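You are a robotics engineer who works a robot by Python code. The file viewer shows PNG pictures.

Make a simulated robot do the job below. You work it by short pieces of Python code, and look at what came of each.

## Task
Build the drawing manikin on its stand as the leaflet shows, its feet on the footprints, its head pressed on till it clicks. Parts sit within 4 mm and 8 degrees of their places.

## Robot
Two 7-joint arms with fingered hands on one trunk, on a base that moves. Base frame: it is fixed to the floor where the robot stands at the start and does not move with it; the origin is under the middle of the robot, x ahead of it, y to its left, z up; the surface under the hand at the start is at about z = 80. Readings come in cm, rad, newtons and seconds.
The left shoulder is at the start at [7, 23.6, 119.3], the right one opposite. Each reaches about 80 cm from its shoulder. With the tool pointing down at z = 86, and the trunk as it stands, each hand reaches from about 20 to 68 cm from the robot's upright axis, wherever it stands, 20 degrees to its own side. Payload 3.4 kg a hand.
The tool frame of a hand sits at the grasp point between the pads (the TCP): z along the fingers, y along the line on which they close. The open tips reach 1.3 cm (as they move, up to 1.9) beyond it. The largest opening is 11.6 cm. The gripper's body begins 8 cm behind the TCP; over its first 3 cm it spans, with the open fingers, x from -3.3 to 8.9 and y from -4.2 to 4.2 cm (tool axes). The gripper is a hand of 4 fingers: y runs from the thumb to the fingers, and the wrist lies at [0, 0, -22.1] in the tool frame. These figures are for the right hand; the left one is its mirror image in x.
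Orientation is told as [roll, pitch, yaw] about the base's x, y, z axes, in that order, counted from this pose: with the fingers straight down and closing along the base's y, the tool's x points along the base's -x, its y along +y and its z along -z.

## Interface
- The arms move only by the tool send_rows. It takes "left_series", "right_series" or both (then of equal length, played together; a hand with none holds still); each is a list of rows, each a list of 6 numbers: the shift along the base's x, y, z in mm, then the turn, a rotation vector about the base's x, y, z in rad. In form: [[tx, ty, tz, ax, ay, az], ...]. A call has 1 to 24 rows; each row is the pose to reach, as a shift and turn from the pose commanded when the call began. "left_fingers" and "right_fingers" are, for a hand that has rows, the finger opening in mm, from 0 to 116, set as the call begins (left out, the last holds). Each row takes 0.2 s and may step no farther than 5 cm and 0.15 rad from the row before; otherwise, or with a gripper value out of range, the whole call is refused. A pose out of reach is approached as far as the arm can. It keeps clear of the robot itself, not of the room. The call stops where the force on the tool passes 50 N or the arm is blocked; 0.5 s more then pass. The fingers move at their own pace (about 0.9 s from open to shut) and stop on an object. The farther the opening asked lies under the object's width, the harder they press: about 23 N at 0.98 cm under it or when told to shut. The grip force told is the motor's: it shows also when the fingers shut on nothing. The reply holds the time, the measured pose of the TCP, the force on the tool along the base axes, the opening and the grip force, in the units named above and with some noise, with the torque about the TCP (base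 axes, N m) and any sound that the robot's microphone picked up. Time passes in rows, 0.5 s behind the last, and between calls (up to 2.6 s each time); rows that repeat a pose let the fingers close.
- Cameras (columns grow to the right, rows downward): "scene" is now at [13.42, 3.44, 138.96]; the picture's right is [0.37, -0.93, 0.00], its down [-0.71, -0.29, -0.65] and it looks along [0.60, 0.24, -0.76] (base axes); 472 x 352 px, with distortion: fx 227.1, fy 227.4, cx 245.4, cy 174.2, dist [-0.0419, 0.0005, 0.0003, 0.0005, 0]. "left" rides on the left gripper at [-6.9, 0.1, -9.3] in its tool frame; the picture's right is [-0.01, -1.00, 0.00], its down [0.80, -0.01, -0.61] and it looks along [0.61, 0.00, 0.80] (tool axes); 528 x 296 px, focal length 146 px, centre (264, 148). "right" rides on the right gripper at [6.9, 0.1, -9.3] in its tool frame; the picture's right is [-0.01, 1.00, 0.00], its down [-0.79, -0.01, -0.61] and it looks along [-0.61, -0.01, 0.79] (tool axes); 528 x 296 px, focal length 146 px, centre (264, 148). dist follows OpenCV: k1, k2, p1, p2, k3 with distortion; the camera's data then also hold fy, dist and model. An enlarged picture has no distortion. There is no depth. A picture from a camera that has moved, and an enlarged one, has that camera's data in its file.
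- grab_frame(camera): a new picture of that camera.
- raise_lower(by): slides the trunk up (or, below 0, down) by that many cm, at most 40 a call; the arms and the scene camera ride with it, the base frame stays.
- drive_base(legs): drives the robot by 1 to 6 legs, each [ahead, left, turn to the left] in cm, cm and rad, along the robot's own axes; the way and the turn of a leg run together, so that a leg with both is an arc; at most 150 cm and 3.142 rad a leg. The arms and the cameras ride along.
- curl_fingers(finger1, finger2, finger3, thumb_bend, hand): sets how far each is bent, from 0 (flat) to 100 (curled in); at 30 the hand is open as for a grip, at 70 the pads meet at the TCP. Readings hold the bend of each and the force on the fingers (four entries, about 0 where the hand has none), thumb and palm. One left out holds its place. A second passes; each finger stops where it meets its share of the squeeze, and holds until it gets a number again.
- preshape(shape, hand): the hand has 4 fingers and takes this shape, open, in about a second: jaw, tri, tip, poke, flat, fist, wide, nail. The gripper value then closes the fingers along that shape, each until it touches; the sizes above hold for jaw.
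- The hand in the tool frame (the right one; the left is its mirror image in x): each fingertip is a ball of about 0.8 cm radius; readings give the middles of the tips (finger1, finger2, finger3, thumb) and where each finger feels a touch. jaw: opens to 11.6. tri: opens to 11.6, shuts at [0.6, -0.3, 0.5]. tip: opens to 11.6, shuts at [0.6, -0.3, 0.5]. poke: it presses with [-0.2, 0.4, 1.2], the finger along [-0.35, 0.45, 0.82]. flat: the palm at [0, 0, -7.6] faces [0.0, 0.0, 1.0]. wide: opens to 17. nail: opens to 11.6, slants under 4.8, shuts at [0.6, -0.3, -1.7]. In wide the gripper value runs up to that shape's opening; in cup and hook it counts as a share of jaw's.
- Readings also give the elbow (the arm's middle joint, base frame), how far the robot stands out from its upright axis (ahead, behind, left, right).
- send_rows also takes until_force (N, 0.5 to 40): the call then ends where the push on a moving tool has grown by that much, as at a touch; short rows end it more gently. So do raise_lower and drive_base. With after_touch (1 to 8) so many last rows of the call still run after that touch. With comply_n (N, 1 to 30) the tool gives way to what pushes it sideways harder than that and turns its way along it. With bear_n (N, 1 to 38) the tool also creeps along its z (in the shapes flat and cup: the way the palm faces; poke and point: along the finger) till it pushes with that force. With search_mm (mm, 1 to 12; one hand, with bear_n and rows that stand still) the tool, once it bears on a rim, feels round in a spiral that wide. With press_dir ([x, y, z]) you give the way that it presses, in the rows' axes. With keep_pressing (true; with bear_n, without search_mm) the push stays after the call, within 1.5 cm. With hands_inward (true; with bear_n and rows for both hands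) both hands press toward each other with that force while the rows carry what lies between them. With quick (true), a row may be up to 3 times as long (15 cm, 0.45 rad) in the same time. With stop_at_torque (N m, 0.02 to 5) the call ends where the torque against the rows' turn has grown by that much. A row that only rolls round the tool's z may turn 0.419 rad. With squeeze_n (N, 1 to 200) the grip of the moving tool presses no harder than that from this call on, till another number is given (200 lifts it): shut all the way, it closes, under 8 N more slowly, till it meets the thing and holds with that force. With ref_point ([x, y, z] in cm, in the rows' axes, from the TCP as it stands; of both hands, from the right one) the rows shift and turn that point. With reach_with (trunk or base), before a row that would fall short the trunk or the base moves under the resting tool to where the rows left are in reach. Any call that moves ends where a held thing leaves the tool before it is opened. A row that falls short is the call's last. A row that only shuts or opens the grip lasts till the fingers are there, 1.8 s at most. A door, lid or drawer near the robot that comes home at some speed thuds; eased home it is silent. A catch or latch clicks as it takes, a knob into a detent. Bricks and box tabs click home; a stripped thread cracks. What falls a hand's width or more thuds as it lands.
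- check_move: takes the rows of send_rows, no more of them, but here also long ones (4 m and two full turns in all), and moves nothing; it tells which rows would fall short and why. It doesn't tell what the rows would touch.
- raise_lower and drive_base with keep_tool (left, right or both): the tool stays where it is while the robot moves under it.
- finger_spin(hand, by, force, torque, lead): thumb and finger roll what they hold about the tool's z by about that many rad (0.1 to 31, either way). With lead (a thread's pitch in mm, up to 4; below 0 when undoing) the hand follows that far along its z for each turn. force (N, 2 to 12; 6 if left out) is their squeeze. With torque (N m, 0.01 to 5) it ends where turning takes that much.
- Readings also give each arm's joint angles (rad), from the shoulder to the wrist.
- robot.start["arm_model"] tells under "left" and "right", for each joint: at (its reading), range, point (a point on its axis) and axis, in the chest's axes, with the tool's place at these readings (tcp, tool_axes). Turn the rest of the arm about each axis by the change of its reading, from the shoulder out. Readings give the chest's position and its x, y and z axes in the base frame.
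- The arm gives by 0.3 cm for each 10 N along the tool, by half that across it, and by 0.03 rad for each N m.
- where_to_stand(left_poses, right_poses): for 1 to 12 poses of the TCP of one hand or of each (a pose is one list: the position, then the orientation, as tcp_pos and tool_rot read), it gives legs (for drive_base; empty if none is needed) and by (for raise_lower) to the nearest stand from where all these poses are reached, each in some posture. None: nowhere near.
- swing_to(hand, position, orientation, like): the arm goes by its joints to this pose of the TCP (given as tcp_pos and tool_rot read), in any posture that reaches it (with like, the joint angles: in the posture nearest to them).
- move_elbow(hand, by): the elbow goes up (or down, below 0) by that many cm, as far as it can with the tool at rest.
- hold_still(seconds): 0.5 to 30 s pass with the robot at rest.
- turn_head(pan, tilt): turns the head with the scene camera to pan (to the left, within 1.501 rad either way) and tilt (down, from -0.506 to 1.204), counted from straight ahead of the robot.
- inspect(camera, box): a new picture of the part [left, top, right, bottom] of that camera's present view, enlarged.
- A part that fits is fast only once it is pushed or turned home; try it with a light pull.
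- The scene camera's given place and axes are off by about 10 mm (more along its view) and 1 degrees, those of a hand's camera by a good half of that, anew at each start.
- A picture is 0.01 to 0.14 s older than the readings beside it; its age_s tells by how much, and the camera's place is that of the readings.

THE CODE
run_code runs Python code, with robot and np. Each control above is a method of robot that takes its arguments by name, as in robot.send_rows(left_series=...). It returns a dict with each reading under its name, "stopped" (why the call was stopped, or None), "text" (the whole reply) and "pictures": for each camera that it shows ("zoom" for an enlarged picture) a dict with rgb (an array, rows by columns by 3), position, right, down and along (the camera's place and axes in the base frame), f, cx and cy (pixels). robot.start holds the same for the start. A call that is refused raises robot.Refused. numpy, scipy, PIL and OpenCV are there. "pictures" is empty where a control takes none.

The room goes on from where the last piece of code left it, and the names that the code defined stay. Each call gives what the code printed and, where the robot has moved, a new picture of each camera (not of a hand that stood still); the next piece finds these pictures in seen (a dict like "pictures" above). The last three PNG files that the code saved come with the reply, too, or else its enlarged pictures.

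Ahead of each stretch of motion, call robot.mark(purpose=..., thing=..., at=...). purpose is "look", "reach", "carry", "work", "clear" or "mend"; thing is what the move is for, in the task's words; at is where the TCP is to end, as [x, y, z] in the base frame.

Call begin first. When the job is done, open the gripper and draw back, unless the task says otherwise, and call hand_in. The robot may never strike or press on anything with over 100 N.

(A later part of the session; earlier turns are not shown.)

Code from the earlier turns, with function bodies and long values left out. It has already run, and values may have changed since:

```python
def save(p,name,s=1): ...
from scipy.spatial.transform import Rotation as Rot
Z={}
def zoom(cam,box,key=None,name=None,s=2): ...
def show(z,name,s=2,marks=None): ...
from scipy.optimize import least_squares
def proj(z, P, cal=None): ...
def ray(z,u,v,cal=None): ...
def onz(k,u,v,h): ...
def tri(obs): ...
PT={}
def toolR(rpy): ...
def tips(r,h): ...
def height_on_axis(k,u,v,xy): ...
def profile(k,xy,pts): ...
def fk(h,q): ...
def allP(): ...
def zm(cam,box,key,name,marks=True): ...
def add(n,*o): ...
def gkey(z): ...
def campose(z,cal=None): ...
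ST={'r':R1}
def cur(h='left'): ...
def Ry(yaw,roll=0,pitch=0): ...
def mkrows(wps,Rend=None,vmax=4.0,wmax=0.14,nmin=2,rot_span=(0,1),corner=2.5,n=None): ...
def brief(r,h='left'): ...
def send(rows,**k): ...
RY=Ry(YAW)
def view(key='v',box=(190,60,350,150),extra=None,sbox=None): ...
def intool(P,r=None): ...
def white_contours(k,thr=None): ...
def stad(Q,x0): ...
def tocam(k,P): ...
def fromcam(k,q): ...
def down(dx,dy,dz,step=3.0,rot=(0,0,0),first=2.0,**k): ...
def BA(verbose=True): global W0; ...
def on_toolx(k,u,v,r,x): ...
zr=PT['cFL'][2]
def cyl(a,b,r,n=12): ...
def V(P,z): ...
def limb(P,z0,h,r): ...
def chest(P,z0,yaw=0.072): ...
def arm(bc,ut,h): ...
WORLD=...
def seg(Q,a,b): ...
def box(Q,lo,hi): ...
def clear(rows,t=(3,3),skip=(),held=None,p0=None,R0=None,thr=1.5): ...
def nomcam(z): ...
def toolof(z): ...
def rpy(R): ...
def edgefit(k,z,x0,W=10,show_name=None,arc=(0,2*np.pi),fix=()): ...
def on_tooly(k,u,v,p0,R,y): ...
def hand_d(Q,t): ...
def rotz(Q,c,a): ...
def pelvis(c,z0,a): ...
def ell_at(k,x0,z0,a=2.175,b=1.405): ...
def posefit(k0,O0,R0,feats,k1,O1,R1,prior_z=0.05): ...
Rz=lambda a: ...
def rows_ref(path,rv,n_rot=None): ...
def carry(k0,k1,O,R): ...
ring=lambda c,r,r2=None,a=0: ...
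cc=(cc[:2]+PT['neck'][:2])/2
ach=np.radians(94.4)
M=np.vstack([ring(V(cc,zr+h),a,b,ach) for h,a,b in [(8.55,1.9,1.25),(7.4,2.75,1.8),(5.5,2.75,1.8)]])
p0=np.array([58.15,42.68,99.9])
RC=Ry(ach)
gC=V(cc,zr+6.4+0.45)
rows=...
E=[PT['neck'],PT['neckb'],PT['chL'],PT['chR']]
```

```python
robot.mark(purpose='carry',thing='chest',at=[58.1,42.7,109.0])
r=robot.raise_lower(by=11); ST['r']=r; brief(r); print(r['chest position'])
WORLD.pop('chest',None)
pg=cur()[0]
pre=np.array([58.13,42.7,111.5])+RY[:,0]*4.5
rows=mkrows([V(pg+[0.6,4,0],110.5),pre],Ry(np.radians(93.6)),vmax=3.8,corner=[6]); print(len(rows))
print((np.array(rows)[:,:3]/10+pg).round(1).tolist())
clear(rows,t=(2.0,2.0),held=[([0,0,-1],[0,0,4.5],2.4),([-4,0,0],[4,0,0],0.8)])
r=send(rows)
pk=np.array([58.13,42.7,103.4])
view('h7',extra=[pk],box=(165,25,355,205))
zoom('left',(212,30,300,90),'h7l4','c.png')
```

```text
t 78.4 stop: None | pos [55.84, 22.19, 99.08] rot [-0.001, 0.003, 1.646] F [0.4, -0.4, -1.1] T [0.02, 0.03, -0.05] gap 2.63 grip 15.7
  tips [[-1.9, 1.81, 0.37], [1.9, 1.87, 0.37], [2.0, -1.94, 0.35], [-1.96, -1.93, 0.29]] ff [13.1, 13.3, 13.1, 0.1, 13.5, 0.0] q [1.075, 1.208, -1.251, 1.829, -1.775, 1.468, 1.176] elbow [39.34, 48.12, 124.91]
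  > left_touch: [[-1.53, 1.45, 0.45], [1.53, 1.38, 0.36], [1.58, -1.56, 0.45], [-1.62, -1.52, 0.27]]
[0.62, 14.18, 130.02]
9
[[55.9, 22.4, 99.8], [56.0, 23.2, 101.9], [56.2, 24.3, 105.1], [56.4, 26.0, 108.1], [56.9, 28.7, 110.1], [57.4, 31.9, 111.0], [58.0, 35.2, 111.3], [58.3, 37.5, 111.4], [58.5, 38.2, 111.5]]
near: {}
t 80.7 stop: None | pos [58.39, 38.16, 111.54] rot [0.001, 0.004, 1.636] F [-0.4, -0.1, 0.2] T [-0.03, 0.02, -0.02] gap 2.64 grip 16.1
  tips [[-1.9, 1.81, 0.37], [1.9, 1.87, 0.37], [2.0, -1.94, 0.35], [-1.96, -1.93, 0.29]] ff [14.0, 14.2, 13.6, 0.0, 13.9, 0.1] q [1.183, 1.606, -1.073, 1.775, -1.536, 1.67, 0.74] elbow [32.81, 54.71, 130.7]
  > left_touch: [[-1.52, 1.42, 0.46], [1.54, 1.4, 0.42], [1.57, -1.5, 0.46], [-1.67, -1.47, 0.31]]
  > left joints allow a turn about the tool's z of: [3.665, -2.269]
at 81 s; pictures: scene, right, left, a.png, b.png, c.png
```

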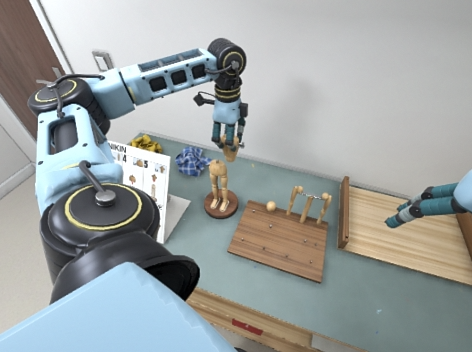

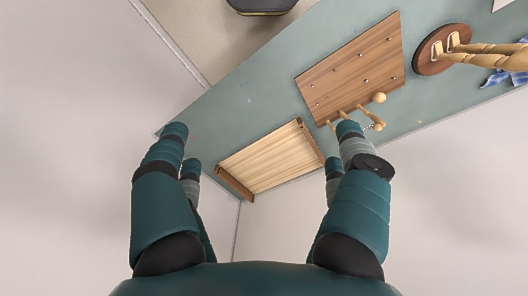

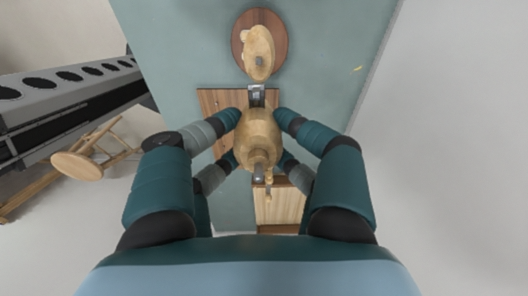

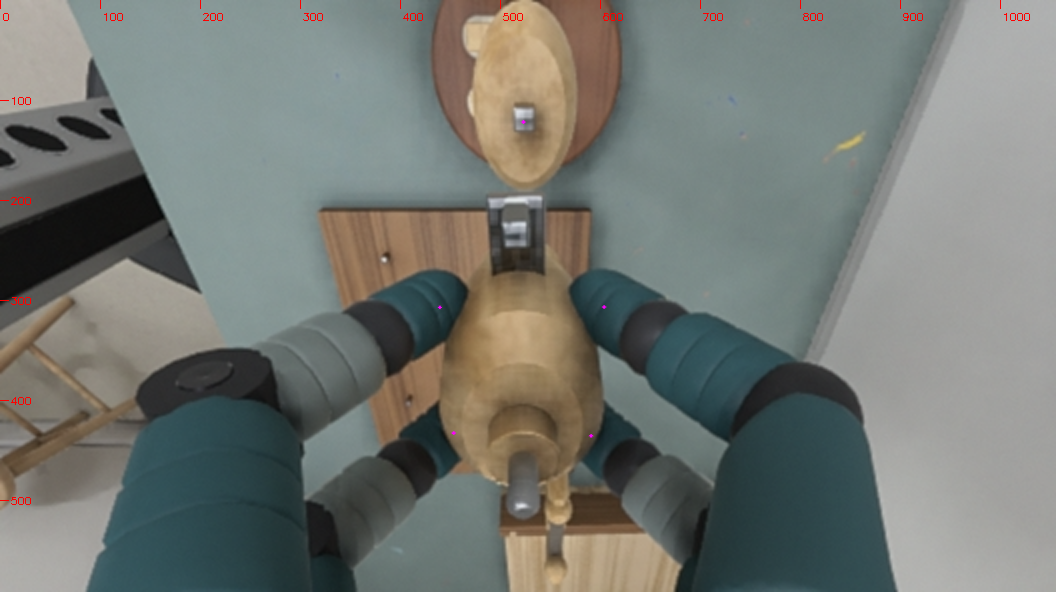

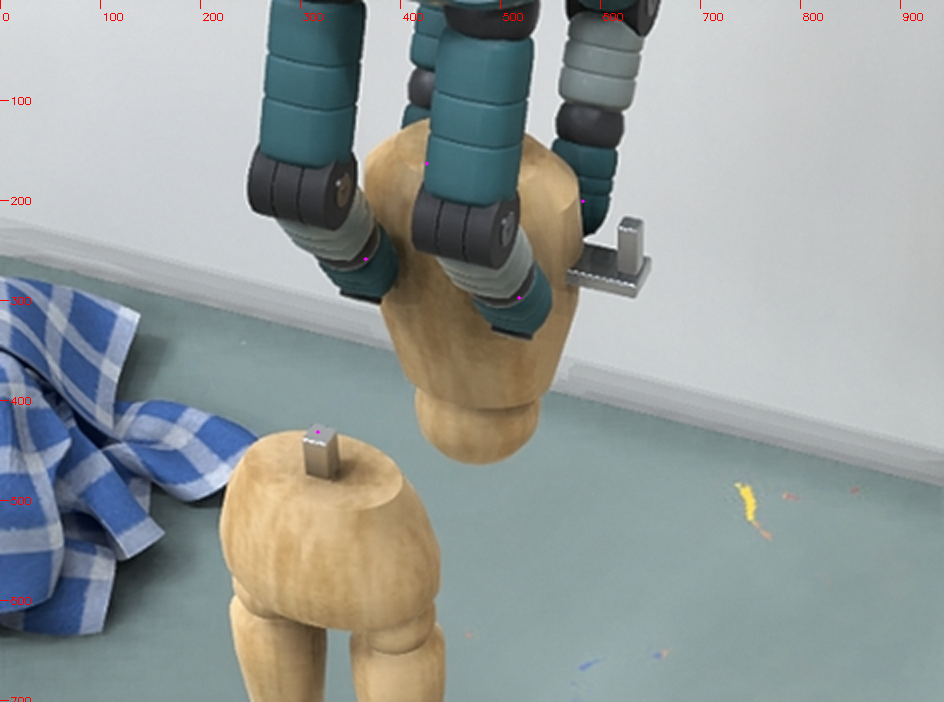

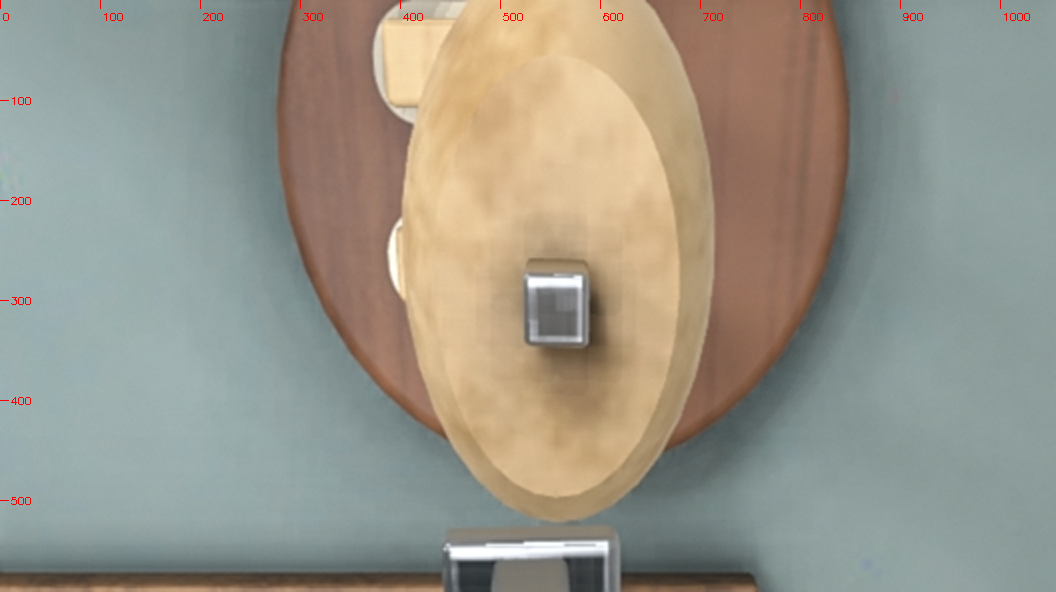

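```python
zoom('left',(212,130,300,190),'h7l3','a.png'); zoom('left',(212,60,300,125),'h7l2','b.png')
pk=tri([('h7l4',556.5,310),('h7s',320,434)]); print('peg',pk)
c,x,e=ell_at('h7l4',[pk[0],pk[1],2.175,1.405,np.radians(93.5)],pk[2]-1.31); print(c,x,np.degrees(x[4]),e)
edgefit('h7l4',c[2],x,W=3,show_name='c.png')
```

```text
peg [ 58.17521423  42.71730058 103.28084025]
[ 58.14500455  42.73791605 101.97034825] [58.14500568 42.73796934  2.17387964  1.40566042  1.6214959 ] 92.90487154816786 0.251219653241181
at 81 s; pictures: a.png, b.png, c.png
```

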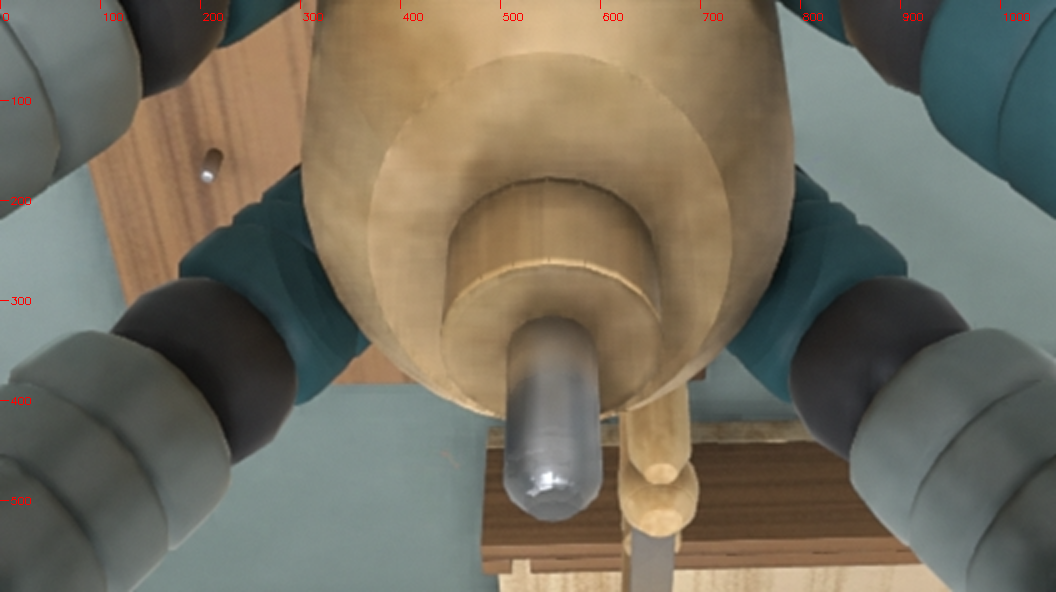

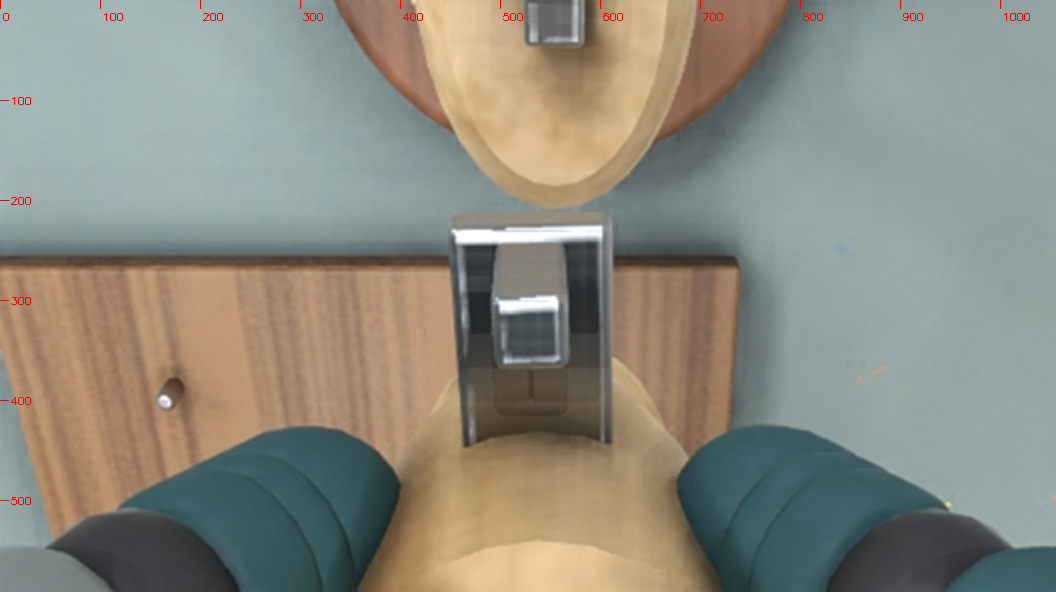

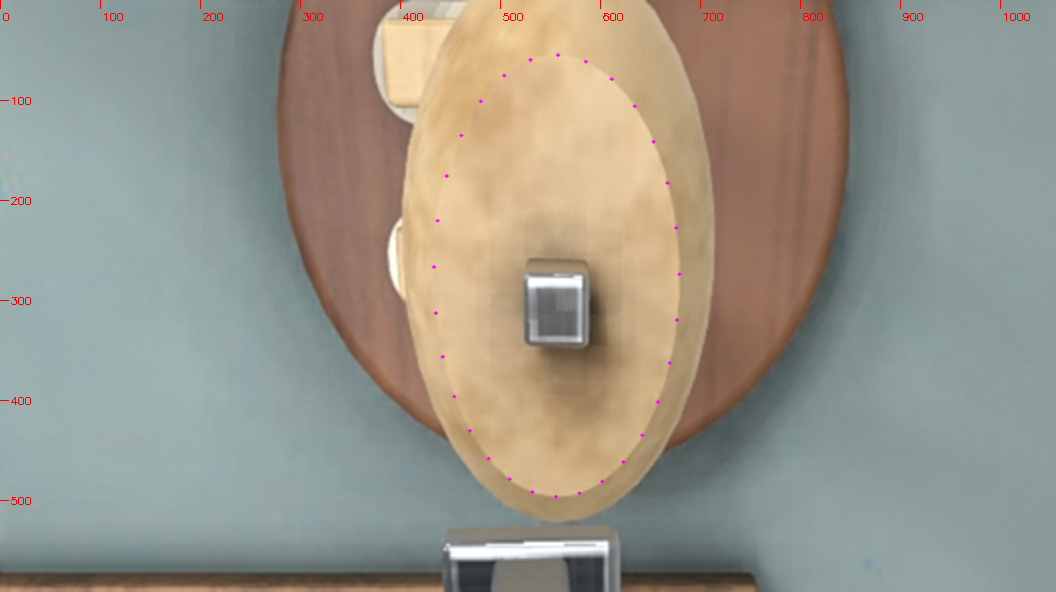

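```python
def posefit2(L,obs,O1,R1,pz=0.15):
    def f(x):
        R=Rot.from_rotvec(x[3:]).as_matrix()@R1
        return np.r_[np.concatenate([(proj(Z[k],O1+x[:3]+R@l)-[u,v])*[wu,wv] for l,(k,u,v,wu,wv) in zip(L,obs)]),x[2]/pz,x[3:]/0.04]
    s=least_squares(f,np.zeros(6),loss='soft_l1'); print('res',s.fun.round(1)); return O1+s.x[:3],Rot.from_rotvec(s.x[3:]).as_matrix()@R1
n1=onz('g11l3',519,471,zr+10.8); n2=onz('g11l3',526,322,zr+9.53); n3=onz('g11l2',520.5,317.5,zr+7.57); print(n1,n2,n3,np.linalg.norm((n3-n2)[:2]),np.degrees(np.arctan2(*(n3-n2)[1::-1])))
O0=V((n1+n2)/2,zr); R0=Rz(np.arctan2(*(n3-O0)[1::-1]))
F=[('2',484,282,7.57,494,296,1,1),('2',557,282,7.57,568,296,1,1),('2',557,353,7.57,568,367,1,1),('2',484,353,7.57,495,367,1,1),('2',444,213,6.3,450,226,1,1),('2',606,213,6.3,613,225,1,1),('2',455,432,6.3,464,446,.7,.5),('2',603,432,6.3,612,443,.7,.5),
('3',523,32,8.55,546,52,.1,1),('3',347,215,8.55,368,235,1,.05),('3',707,215,8.55,732,235,1,.05),('3',525,160,8.55,549,179,.1,.7),('3',523,241,9.53,549,262,.1,1),('3',417,322,9.53,441,342,.7,.05),('3',636,322,9.53,663,342,.7,.05),('3',519,471,10.8,553,497,.6,.6),('3',472,440,10.55,504,465,.7,.03),('3',569,440,10.55,602,465,.7,.03)]
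L=[(onz('g11l'+k,u,v,zr+dz)-O0)@R0 for k,u,v,dz,*_ in F]; ob=[('h7l'+f[0],*f[4:]) for f in F]
Oi,Ri=carry('g11l','h7l',O0,R0); print(Oi)
Oc,Rc=posefit2(L,ob,Oi,Ri); print(Oc,np.degrees(Rot.from_matrix(Rc).as_euler('xyz')))
print('scene pred R peg',proj(Z['h7s'],Oc+Rc@[-3.85,0,7.57]),'obs 631,222; ball',proj(Z['h7s'],Oc+Rc@[0,0,1.3]),'obs u 478.5')
M=np.vstack([ring(Oc+Rc@[0,0,h],a) for h,a in [(1.3,1.45),(0.0,0.95)]]+[Oc+Rc@[-3.85,0,7.57],pk]); show(Z['h7s'],'a.png',marks=proj(Z['h7s'],M)/2-.5)
O00=V(cc,zr); M=np.vstack([ring(O00+[0,0,h],a) for h,a in [(1.3,1.45),(0.0,0.95)]]+[PT['chR']]); show(Z['s17'],'b.png',marks=proj(Z['s17'],M)/2-.5)
```

```text
[55.77809596 22.32596533 92.05709089] [55.78553933 22.34773014 90.78709089] [55.50181054 26.13937682 88.82709089] 3.8022475754127942 94.27946543793514
[ 58.29801949  38.33130729 104.6176997 ]
res [ 0.1  0.9 -0.  -0.9  0.9 -0.5  0.1  1.4 -0.7  1.   0.1 -2.  -0.1  0.5
  0.9  0.1 -0.3 -1.2 -0.5  0.2 -1.  -0.3 -0.2 -0.  -0.   0.5  1.2  0.2
  0.7 -0.1 -0.2 -0.2 -0.3  0.  -0.2 -0.   1.1 -0.   0.4  0.5]
[ 58.31802193  38.29127148 104.7869015 ] [9.84343352e-01 1.80629179e-02 9.48162078e+01]
scene pred R peg [625.36977499 222.31177805] obs 631,222; ball [473.27913559 395.66202803] obs u 478.5
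at 81 s; pictures: a.png, b.png
```

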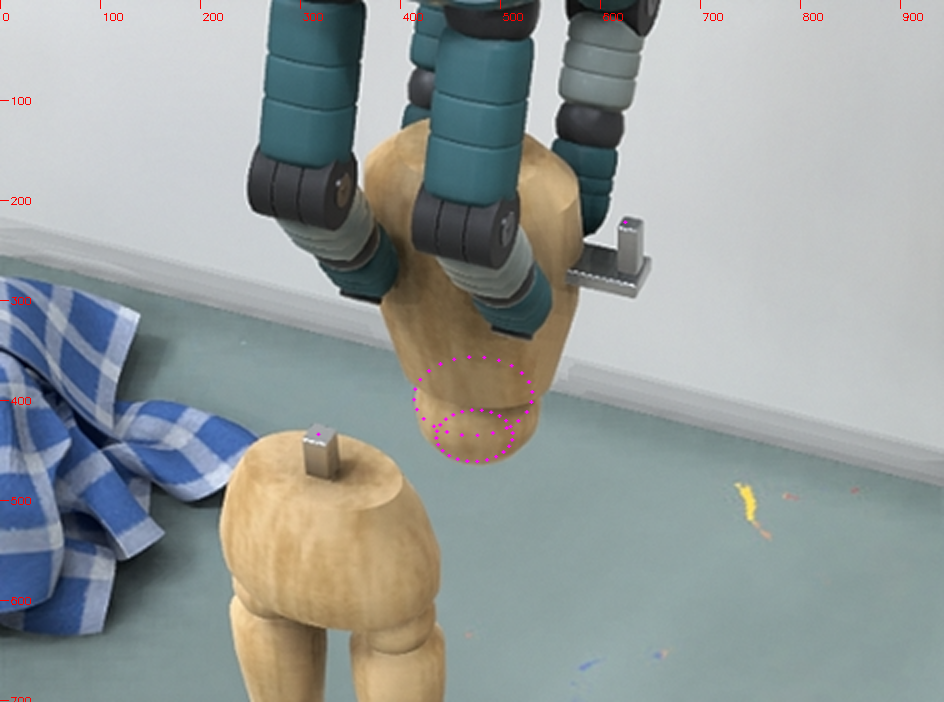

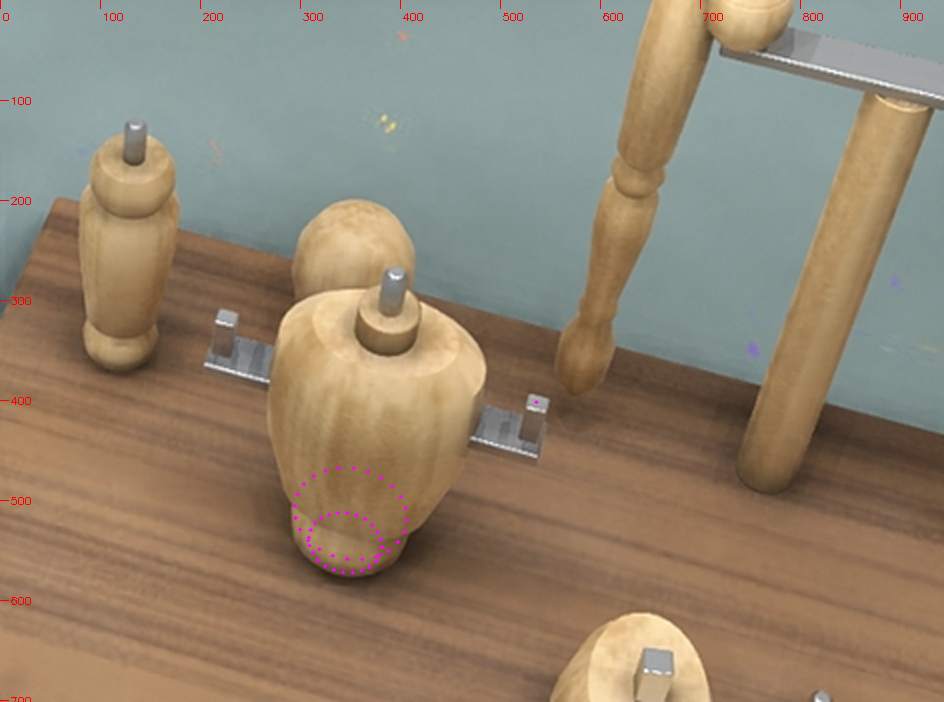

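```python
def f(x):
    R=Rz(x[3]); return np.r_[proj(Z['g11l3'],x[:3]+[0,0,10.8])-[519,471],proj(Z['g11l3'],x[:3]+[0,0,9.53])-[526,322],proj(Z['g11l2'],x[:3]+R@[3.85,0,7.57])-[520.5,317.5],(x[2]-zr)/0.05]
s=least_squares(f,np.r_[O0,1.645]); print(s.x,s.fun.round(1)); O0=s.x[:3]; R0=Rz(s.x[3])
L=[(onz('g11l'+k,u,v,O0[2]+dz)-O0)@R0 for k,u,v,dz,*_ in F]
Oi,Ri=carry('g11l','h7l',O0,R0)
Oc,Rc=posefit2(L,ob,Oi,Ri); print(Oc,np.degrees(Rot.from_matrix(Rc).as_euler('xyz')))
print('scene pred R peg',proj(Z['h7s'],Oc+Rc@[-3.85,0,7.57]),'obs 631,222; ball',proj(Z['h7s'],Oc+Rc@[0,0,1.3]),'obs u 478.5')
```

```text
[55.78254966 22.28929371 81.21579214  1.64396293] [ 0.6 -1.3 -0.7  2.   0.  -0.5 -0.8]
res [ 0.1  0.9 -0.  -0.9  0.9 -0.5  0.1  1.4 -0.7  1.   0.1 -2.1 -0.1  0.5
  0.9  0.1 -0.3 -1.2 -0.5  0.2 -1.  -0.3 -0.2 -0.  -0.   0.5  1.2  0.2
  0.7 -0.1 -0.2 -0.3 -0.3  0.  -0.2 -0.   1.1 -0.   0.4  0.5]
[ 58.31861645  38.24398326 104.74676267] [9.90279661e-01 1.61452840e-02 9.47974411e+01]
scene pred R peg [627.28345092 224.27085149] obs 631,222; ball [475.08032646 397.40358469] obs u 478.5
at 81 s; pictures: none, as the robot has not moved
```

```python
Oc2=np.array([58.335,38.215,104.77]); tg=np.array([58.16,42.73,103.28])
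rv=Rot.from_matrix(Rz(np.radians(92.9))@Rc.T).as_rotvec(); d=tg+[0,0,0.6]-Oc2; print(rv,d)
ref=Oc2-toolof(Z['h7l'])[0]
path=[[d[0]*s,d[1]*s,d[2]*w] for s,w in [(0.1,0),(0.35,0.05),(0.65,0.2),(0.9,0.5),(1,0.85),(1,1)]]
r=send(rows_ref(path,rv,4),ref_point=ref.tolist())
z=zoom('left',(212,45,300,110),'h8l2')
O2,R2_=carry('h7l','h8l2',Oc2,Rc); print('chest',O2,np.degrees(Rot.from_matrix(R2_).as_euler('xyz')))
M=np.vstack([ring(V(tg,101.97),2.175,1.405,np.radians(92.9)),ring(V(tg,97.82+1.5),3.15,2.05,np.radians(92.9))]); show(z,'a.png',marks=proj(z,M)/2-.5)
z=zoom('scene',(180,125,258,183),'h8s')
M=np.vstack([ring(O2+R2_@[0,0,h],a) for h,a in [(1.3,1.45),(0.0,0.95)]]+[O2+R2_@[-3.85,0,7.57],tg]); show(z,'b.png',marks=proj(z,M)/2-.5); print(proj(z,M[-2:]))
```

```text
[ 0.00144133 -0.01722653 -0.03311333] [-0.175  4.515 -0.89 ]
t 82.3 stop: None | pos [58.24, 42.64, 110.48] rot [-0.016, -0.003, 1.599] F [0.1, -0.3, -1.3] T [0.03, -0.02, -0.01] gap 2.64 grip 15.8
  tips [[-1.9, 1.81, 0.37], [1.9, 1.87, 0.37], [2.0, -1.94, 0.35], [-1.96, -1.93, 0.29]] ff [14.2, 14.3, 13.8, 0.0, 14.0, 0.0] q [1.148, 1.716, -1.105, 1.758, -1.517, 1.592, 0.583] elbow [30.22, 55.93, 131.71]
  > left_touch: [[-1.5, 1.34, 0.37], [1.47, 1.42, 0.44], [1.61, -1.43, 0.42], [-1.53, -1.55, 0.35]]
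  > left joints allow a turn about the tool's z of: [3.491, -2.269]
chest [ 58.24953504  42.7660016  103.81454455] [ 0.10558583 -0.28848802 92.56790633]
[[579.09497462 203.99464467]
 [451.70502598 423.11389322]]
at 82 s; pictures: scene, left, a.png, b.png
```

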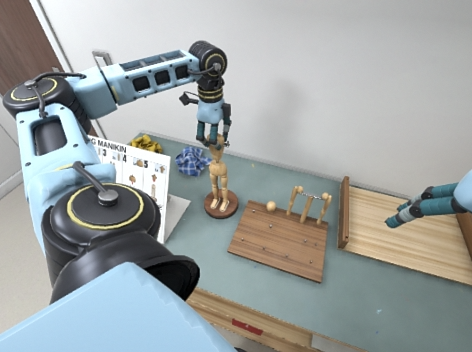

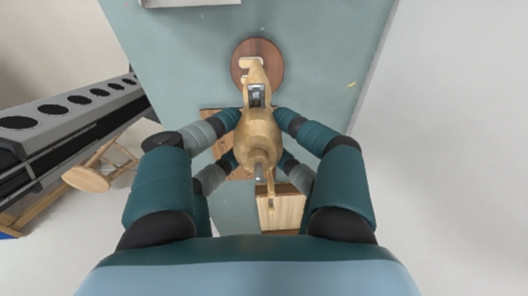

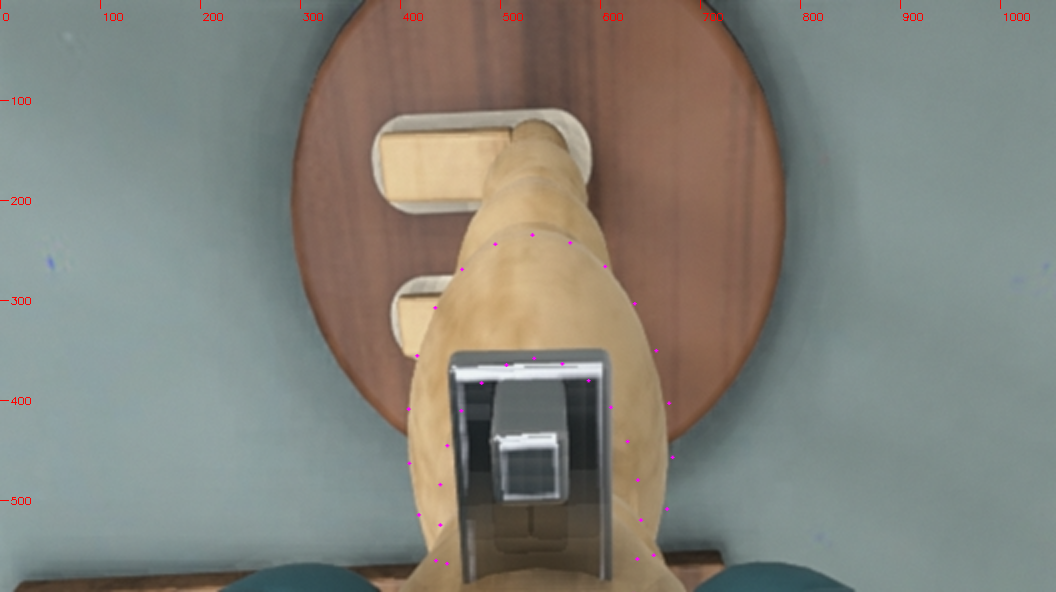

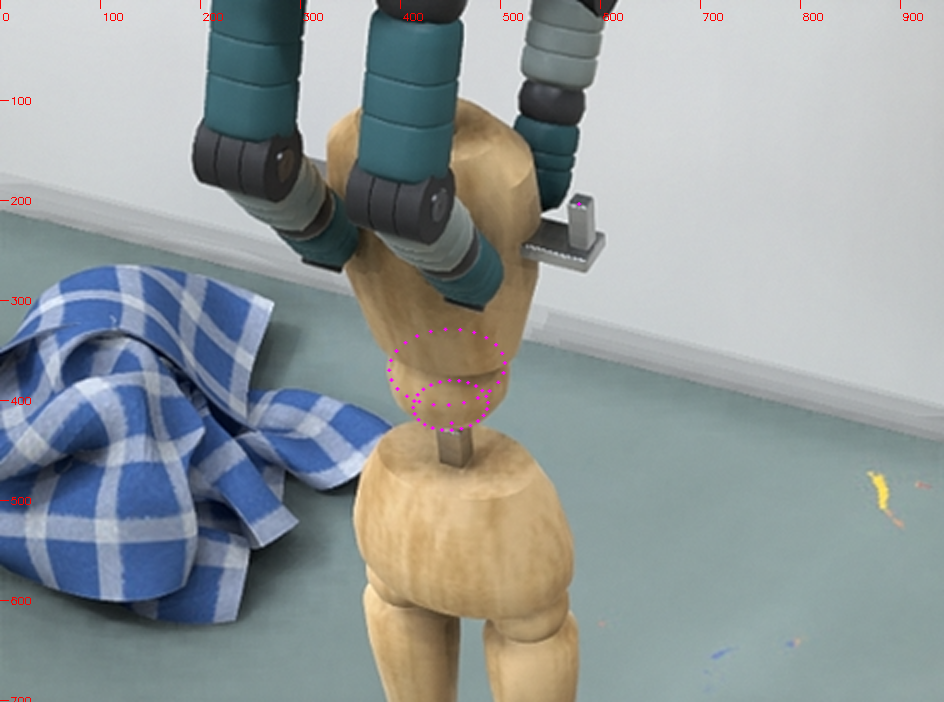

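```python
r=down(-0.9,-0.5,22,first=1.2,rot=(0,0,0.003),until_force=4)
z=zoom('scene',(180,125,258,183),'i8s','b.png')
```

```text
t 84.3 stop: None | pos [58.23, 42.54, 108.52] rot [-0.016, -0.003, 1.599] F [0.0, -0.3, 1.9] T [-0.02, 0.0, 0.01] gap 2.64 grip 16.3
  tips [[-1.9, 1.81, 0.37], [1.9, 1.87, 0.37], [2.0, -1.94, 0.35], [-1.96, -1.93, 0.29]] ff [14.5, 14.6, 14.1, 0.0, 14.1, 0.0] q [1.119, 1.717, -1.138, 1.763, -1.524, 1.529, 0.585] elbow [30.09, 56.33, 131.22]
  > left_touch: [[-1.46, 1.37, 0.38], [1.53, 1.33, 0.3], [1.56, -1.48, 0.42], [-1.62, -1.54, 0.33]]
  > left joints allow a turn about the tool's z of: [3.491, -2.269]
  moved [-0.01 -0.1  -1.96]
at 84 s; pictures: scene, left, b.png
```

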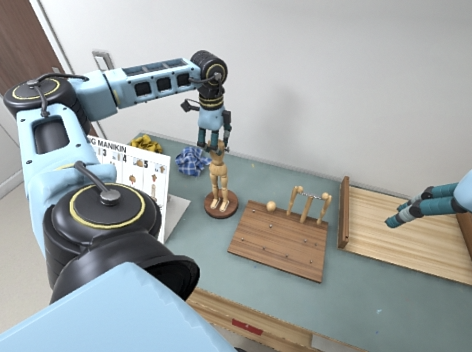

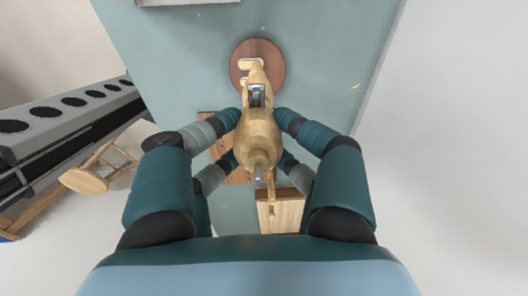

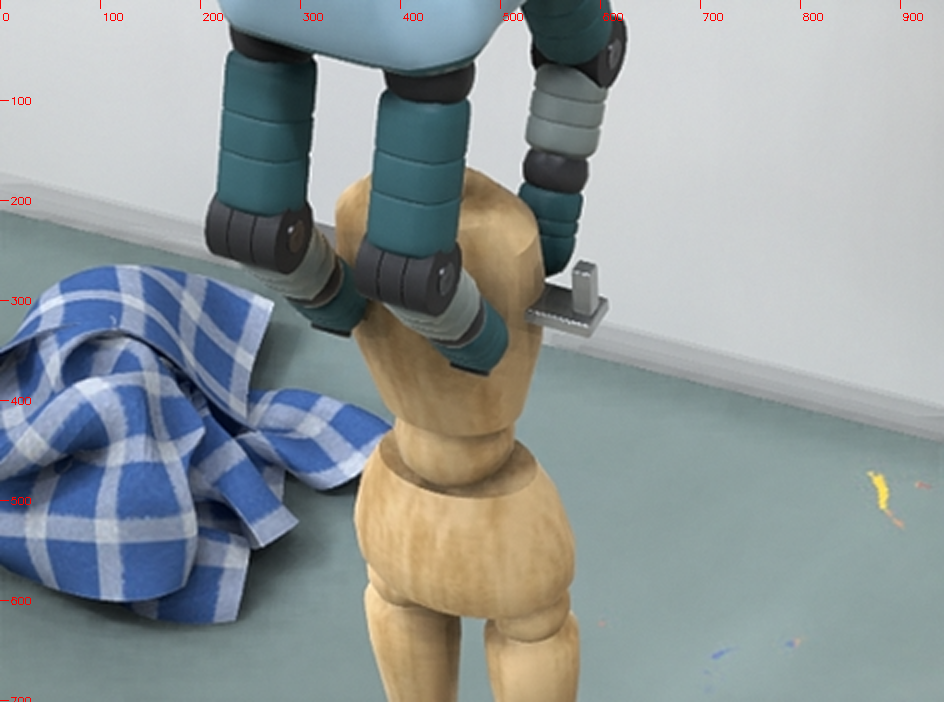

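```python
print('R peg',height_on_axis('i8s',585,266,np.array([58.35,38.88])))
zoom('scene',(275,175,345,227),'s20','a.png')
zoom('right',(330,92,418,141),'r9','b.png')
zoom('left',(225,150,313,240),'l13','c.png')
```

```text
R peg [ 58.39688256  38.7918759  109.58971301]
at 84 s; pictures: a.png, b.png, c.png
```

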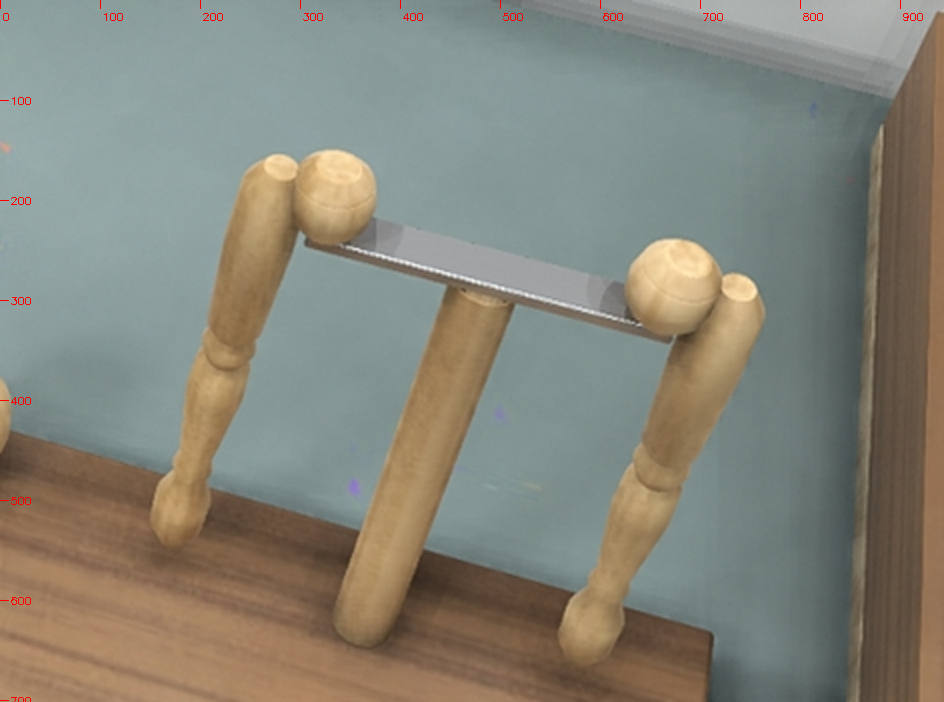

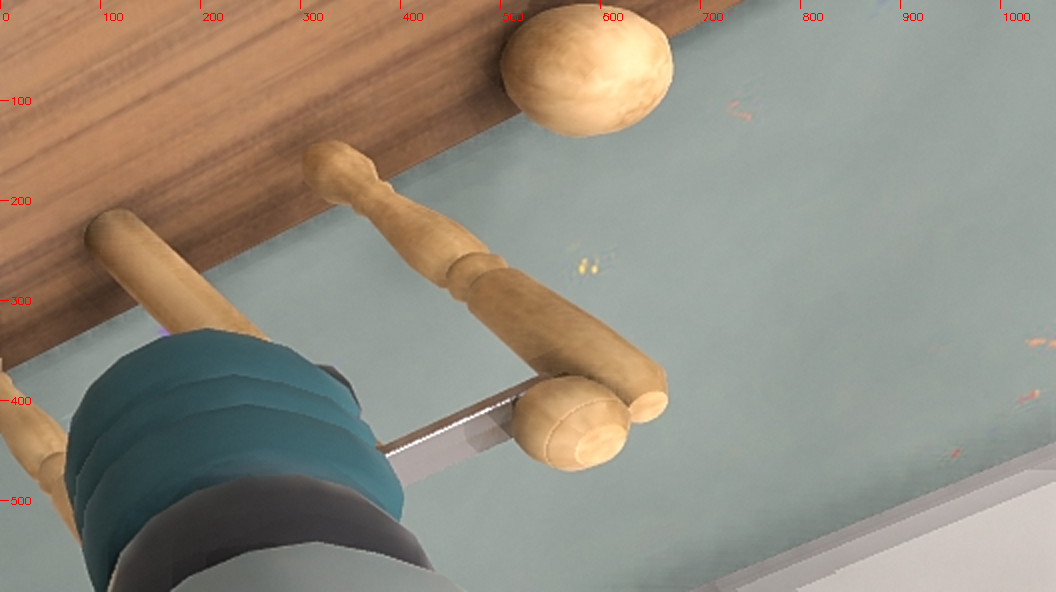

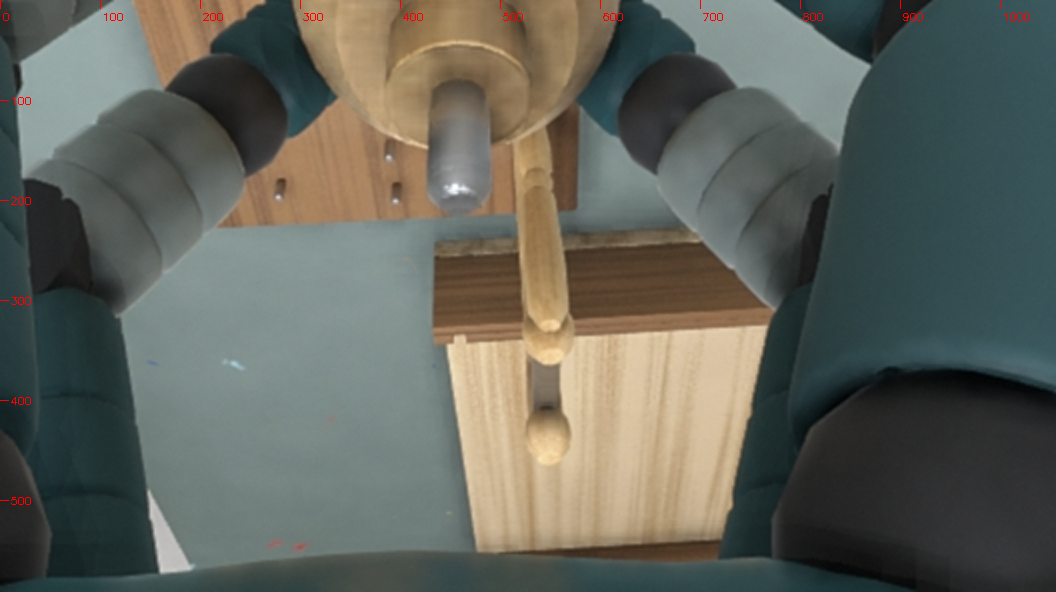

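```python
bLt=tri([('r8',738,513),('s13',388,119),('s20',339,167),('r9',601,444),('h7l3',657,521),('l13',551,356)])
uLt=tri([('r8',801,464),('s13',329,126),('s20',281,167),('r9',649,407),('h7l3',660,473),('l13',550,325)])
bLc=tri([('r8',692,477),('s13',385,157),('s20',335,197),('r9',571,423),('l13',549,338)])
bRt=tri([('s13',736,202),('s20',679,258),('l13',550,458)]); bRc=tri([('s13',729,239),('s20',674,287),('l13',548,436)]); uRt=onz('s20',738,287,uLt[2])
print('L',bLt,bLc,uLt,'\nR',bRt,bRc,uRt)
hL=tri([('r8',318,103),('s13',220,507),('s20',180,512),('r9',339,173)]); hR=onz('s20',591,628,hL[2]); print(hL,hR)
hd=tri([('l7',459,481),('r6',352,503),('r9',587,70),('g11l',758,145)]); print('head',hd)
M=np.vstack([ring(V(bLt,bLt[2]-h),a) for h,a in [(0,.5),(1.0,0.97)]]); show(Z['r8'],'a.png',marks=proj(Z['r8'],M)/2-.5); show(Z['s20'],'b.png',marks=proj(Z['s20'],M)/2-.5)
```

```text
L [62.18329991 16.59877792 98.44937709] [62.13976036 16.48022328 97.52003478] [62.10180307 17.84453869 97.94063121] 
R [62.76056287  8.90599763 98.45214237] [62.76993803  8.7423965  97.41236219] [62.84779238  7.48517761 97.94063121]
[61.93488261 17.96527018 84.23407334] [62.70169514  7.3002652  84.23407334]
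head [62.63981433 24.62633138 83.83607226]
at 84 s; pictures: a.png, b.png
```

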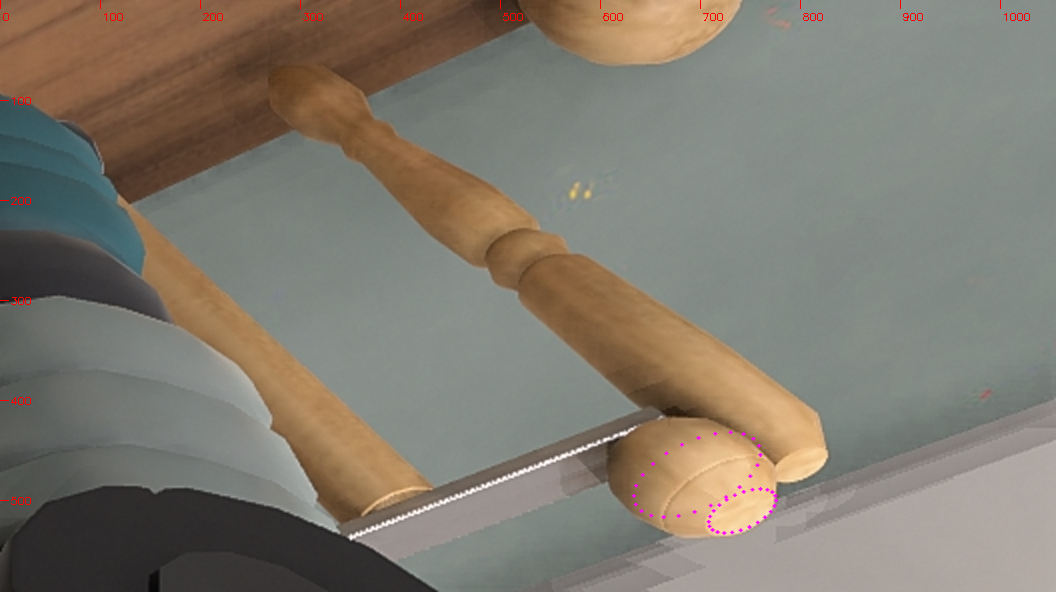

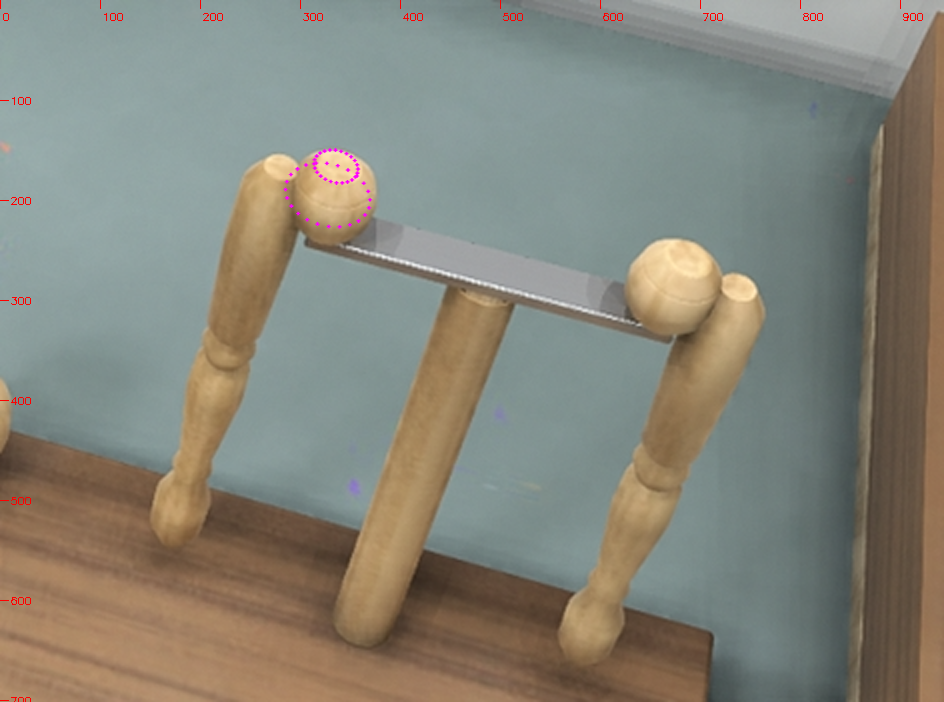

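```python
bLc=np.array([62.15,16.5,97.4]); bRc=np.array([62.76,8.8,97.4])
WORLD['armL']=arm(bLc,uLt,hL); WORLD['armR']=arm(bRc,uRt,hR); WORLD['head']=cyl(V(hd,zr),V(hd,zr+4.8),1.75)
WORLD['chest']=chest(tg,101.97,0.05)
p0=cur()[0]; pc0=np.array([58.17,42.66,108.5])
gA=bLc-1.92*RY[:,0]+[0,0,0.45]
e0=p0-pc0
rows=[[0,0,0,0,0,0]]*2+mkrows([p0+[0,0,4],p0+[0.5,-8,4],V(gA,104)+e0,gA+e0],RY,vmax=3.8,corner=[1.9,3.5,3],rot_span=(0.1,0.6)); print(len(rows),gA)
print((np.array(rows)[:,:3]/10+pc0).round(1).tolist()); clear(rows,t=(3.1,3.1),p0=pc0,R0=cur()[1])
print(robot.check_move(left_series=rows)['text'])
```

```text
15 [62.01105373 18.41496578 97.85      ]
[[58.2, 42.7, 108.5], [58.2, 42.7, 108.5], [58.2, 42.7, 109.1], [58.2, 42.7, 110.7], [58.3, 40.9, 112.5], [58.5, 37.3, 112.5], [58.9, 33.8, 111.8], [59.5, 30.6, 110.4], [60.2, 27.4, 108.7], [60.8, 24.2, 107.0], [61.5, 21.1, 105.4], [61.9, 18.7, 102.8], [62.0, 18.4, 100.1], [62.0, 18.4, 98.4], [62.0, 18.4, 97.8]]
near: {('chest', 'f1'): (0.8, 3), ('chest', 'th'): (0.75, 0), ('chest', 'f2'): (0.75, 0), ('chest', 'f3'): (0.85, 1), ('armL', 'f2'): (1.25, 13), ('armL', 'f3'): (1.25, 14)}
every row is in reach
left fingertips at the last pose, as now bent (base frame): [[59.9, 20.1, 97.3], [60.2, 16.3, 97.3], [63.9, 16.6, 97.3], [63.6, 20.4, 97.4]]
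at 84 s; pictures: scene
```

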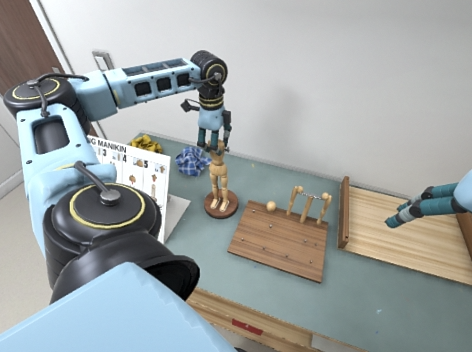

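```python
robot.mark(purpose='reach',thing='arm',at=gA.round(1).tolist())
r=send(rows,left_fingers=45)
E=[bLt,bLc,uLt,hL]
view('g13',extra=E,box=(190,55,330,180))
print(proj(Z['g13l'],E)); print(toolof(Z['g13l'])[0])
z=zoom('left',(212,120,300,180),'g13l2','c.png'); print(proj(z,E))
```

```text
t 88.3 stop: None | pos [62.02, 18.39, 97.64] rot [0.0, 0.001, 1.642] F [0.1, 0.4, 0.5] T [-0.02, 0.02, 0.02] gap 4.45 grip 0.1
  tips [[-1.91, 3.12, 0.47], [1.88, 3.04, 0.52], [1.89, -3.11, 0.52], [-1.93, -3.01, 0.5]] ff [0.0, 0.0, 0.0, 0.0, 0.0, 0.0] q [1.098, 0.951, -1.21, 1.466, -1.838, 1.506, 1.044] elbow [42.1, 41.68, 122.56]
  > left joints allow a turn about the tool's z of: [4.014, -1.92]
[[520.90595397 520.19691966]
 [519.40837491 485.52498406]
 [520.79198128 448.57325026]
 [520.0507954  187.07854719]]
[61.96323148 18.55535188 97.71549996]
[[ 552.63614499  442.44743308]
 [ 549.51611634  370.21256089]
 [ 552.39869637  293.2279991 ]
 [ 550.85452335 -251.56525026]]
at 88 s; pictures: scene, left, a.png, b.png, c.png
```

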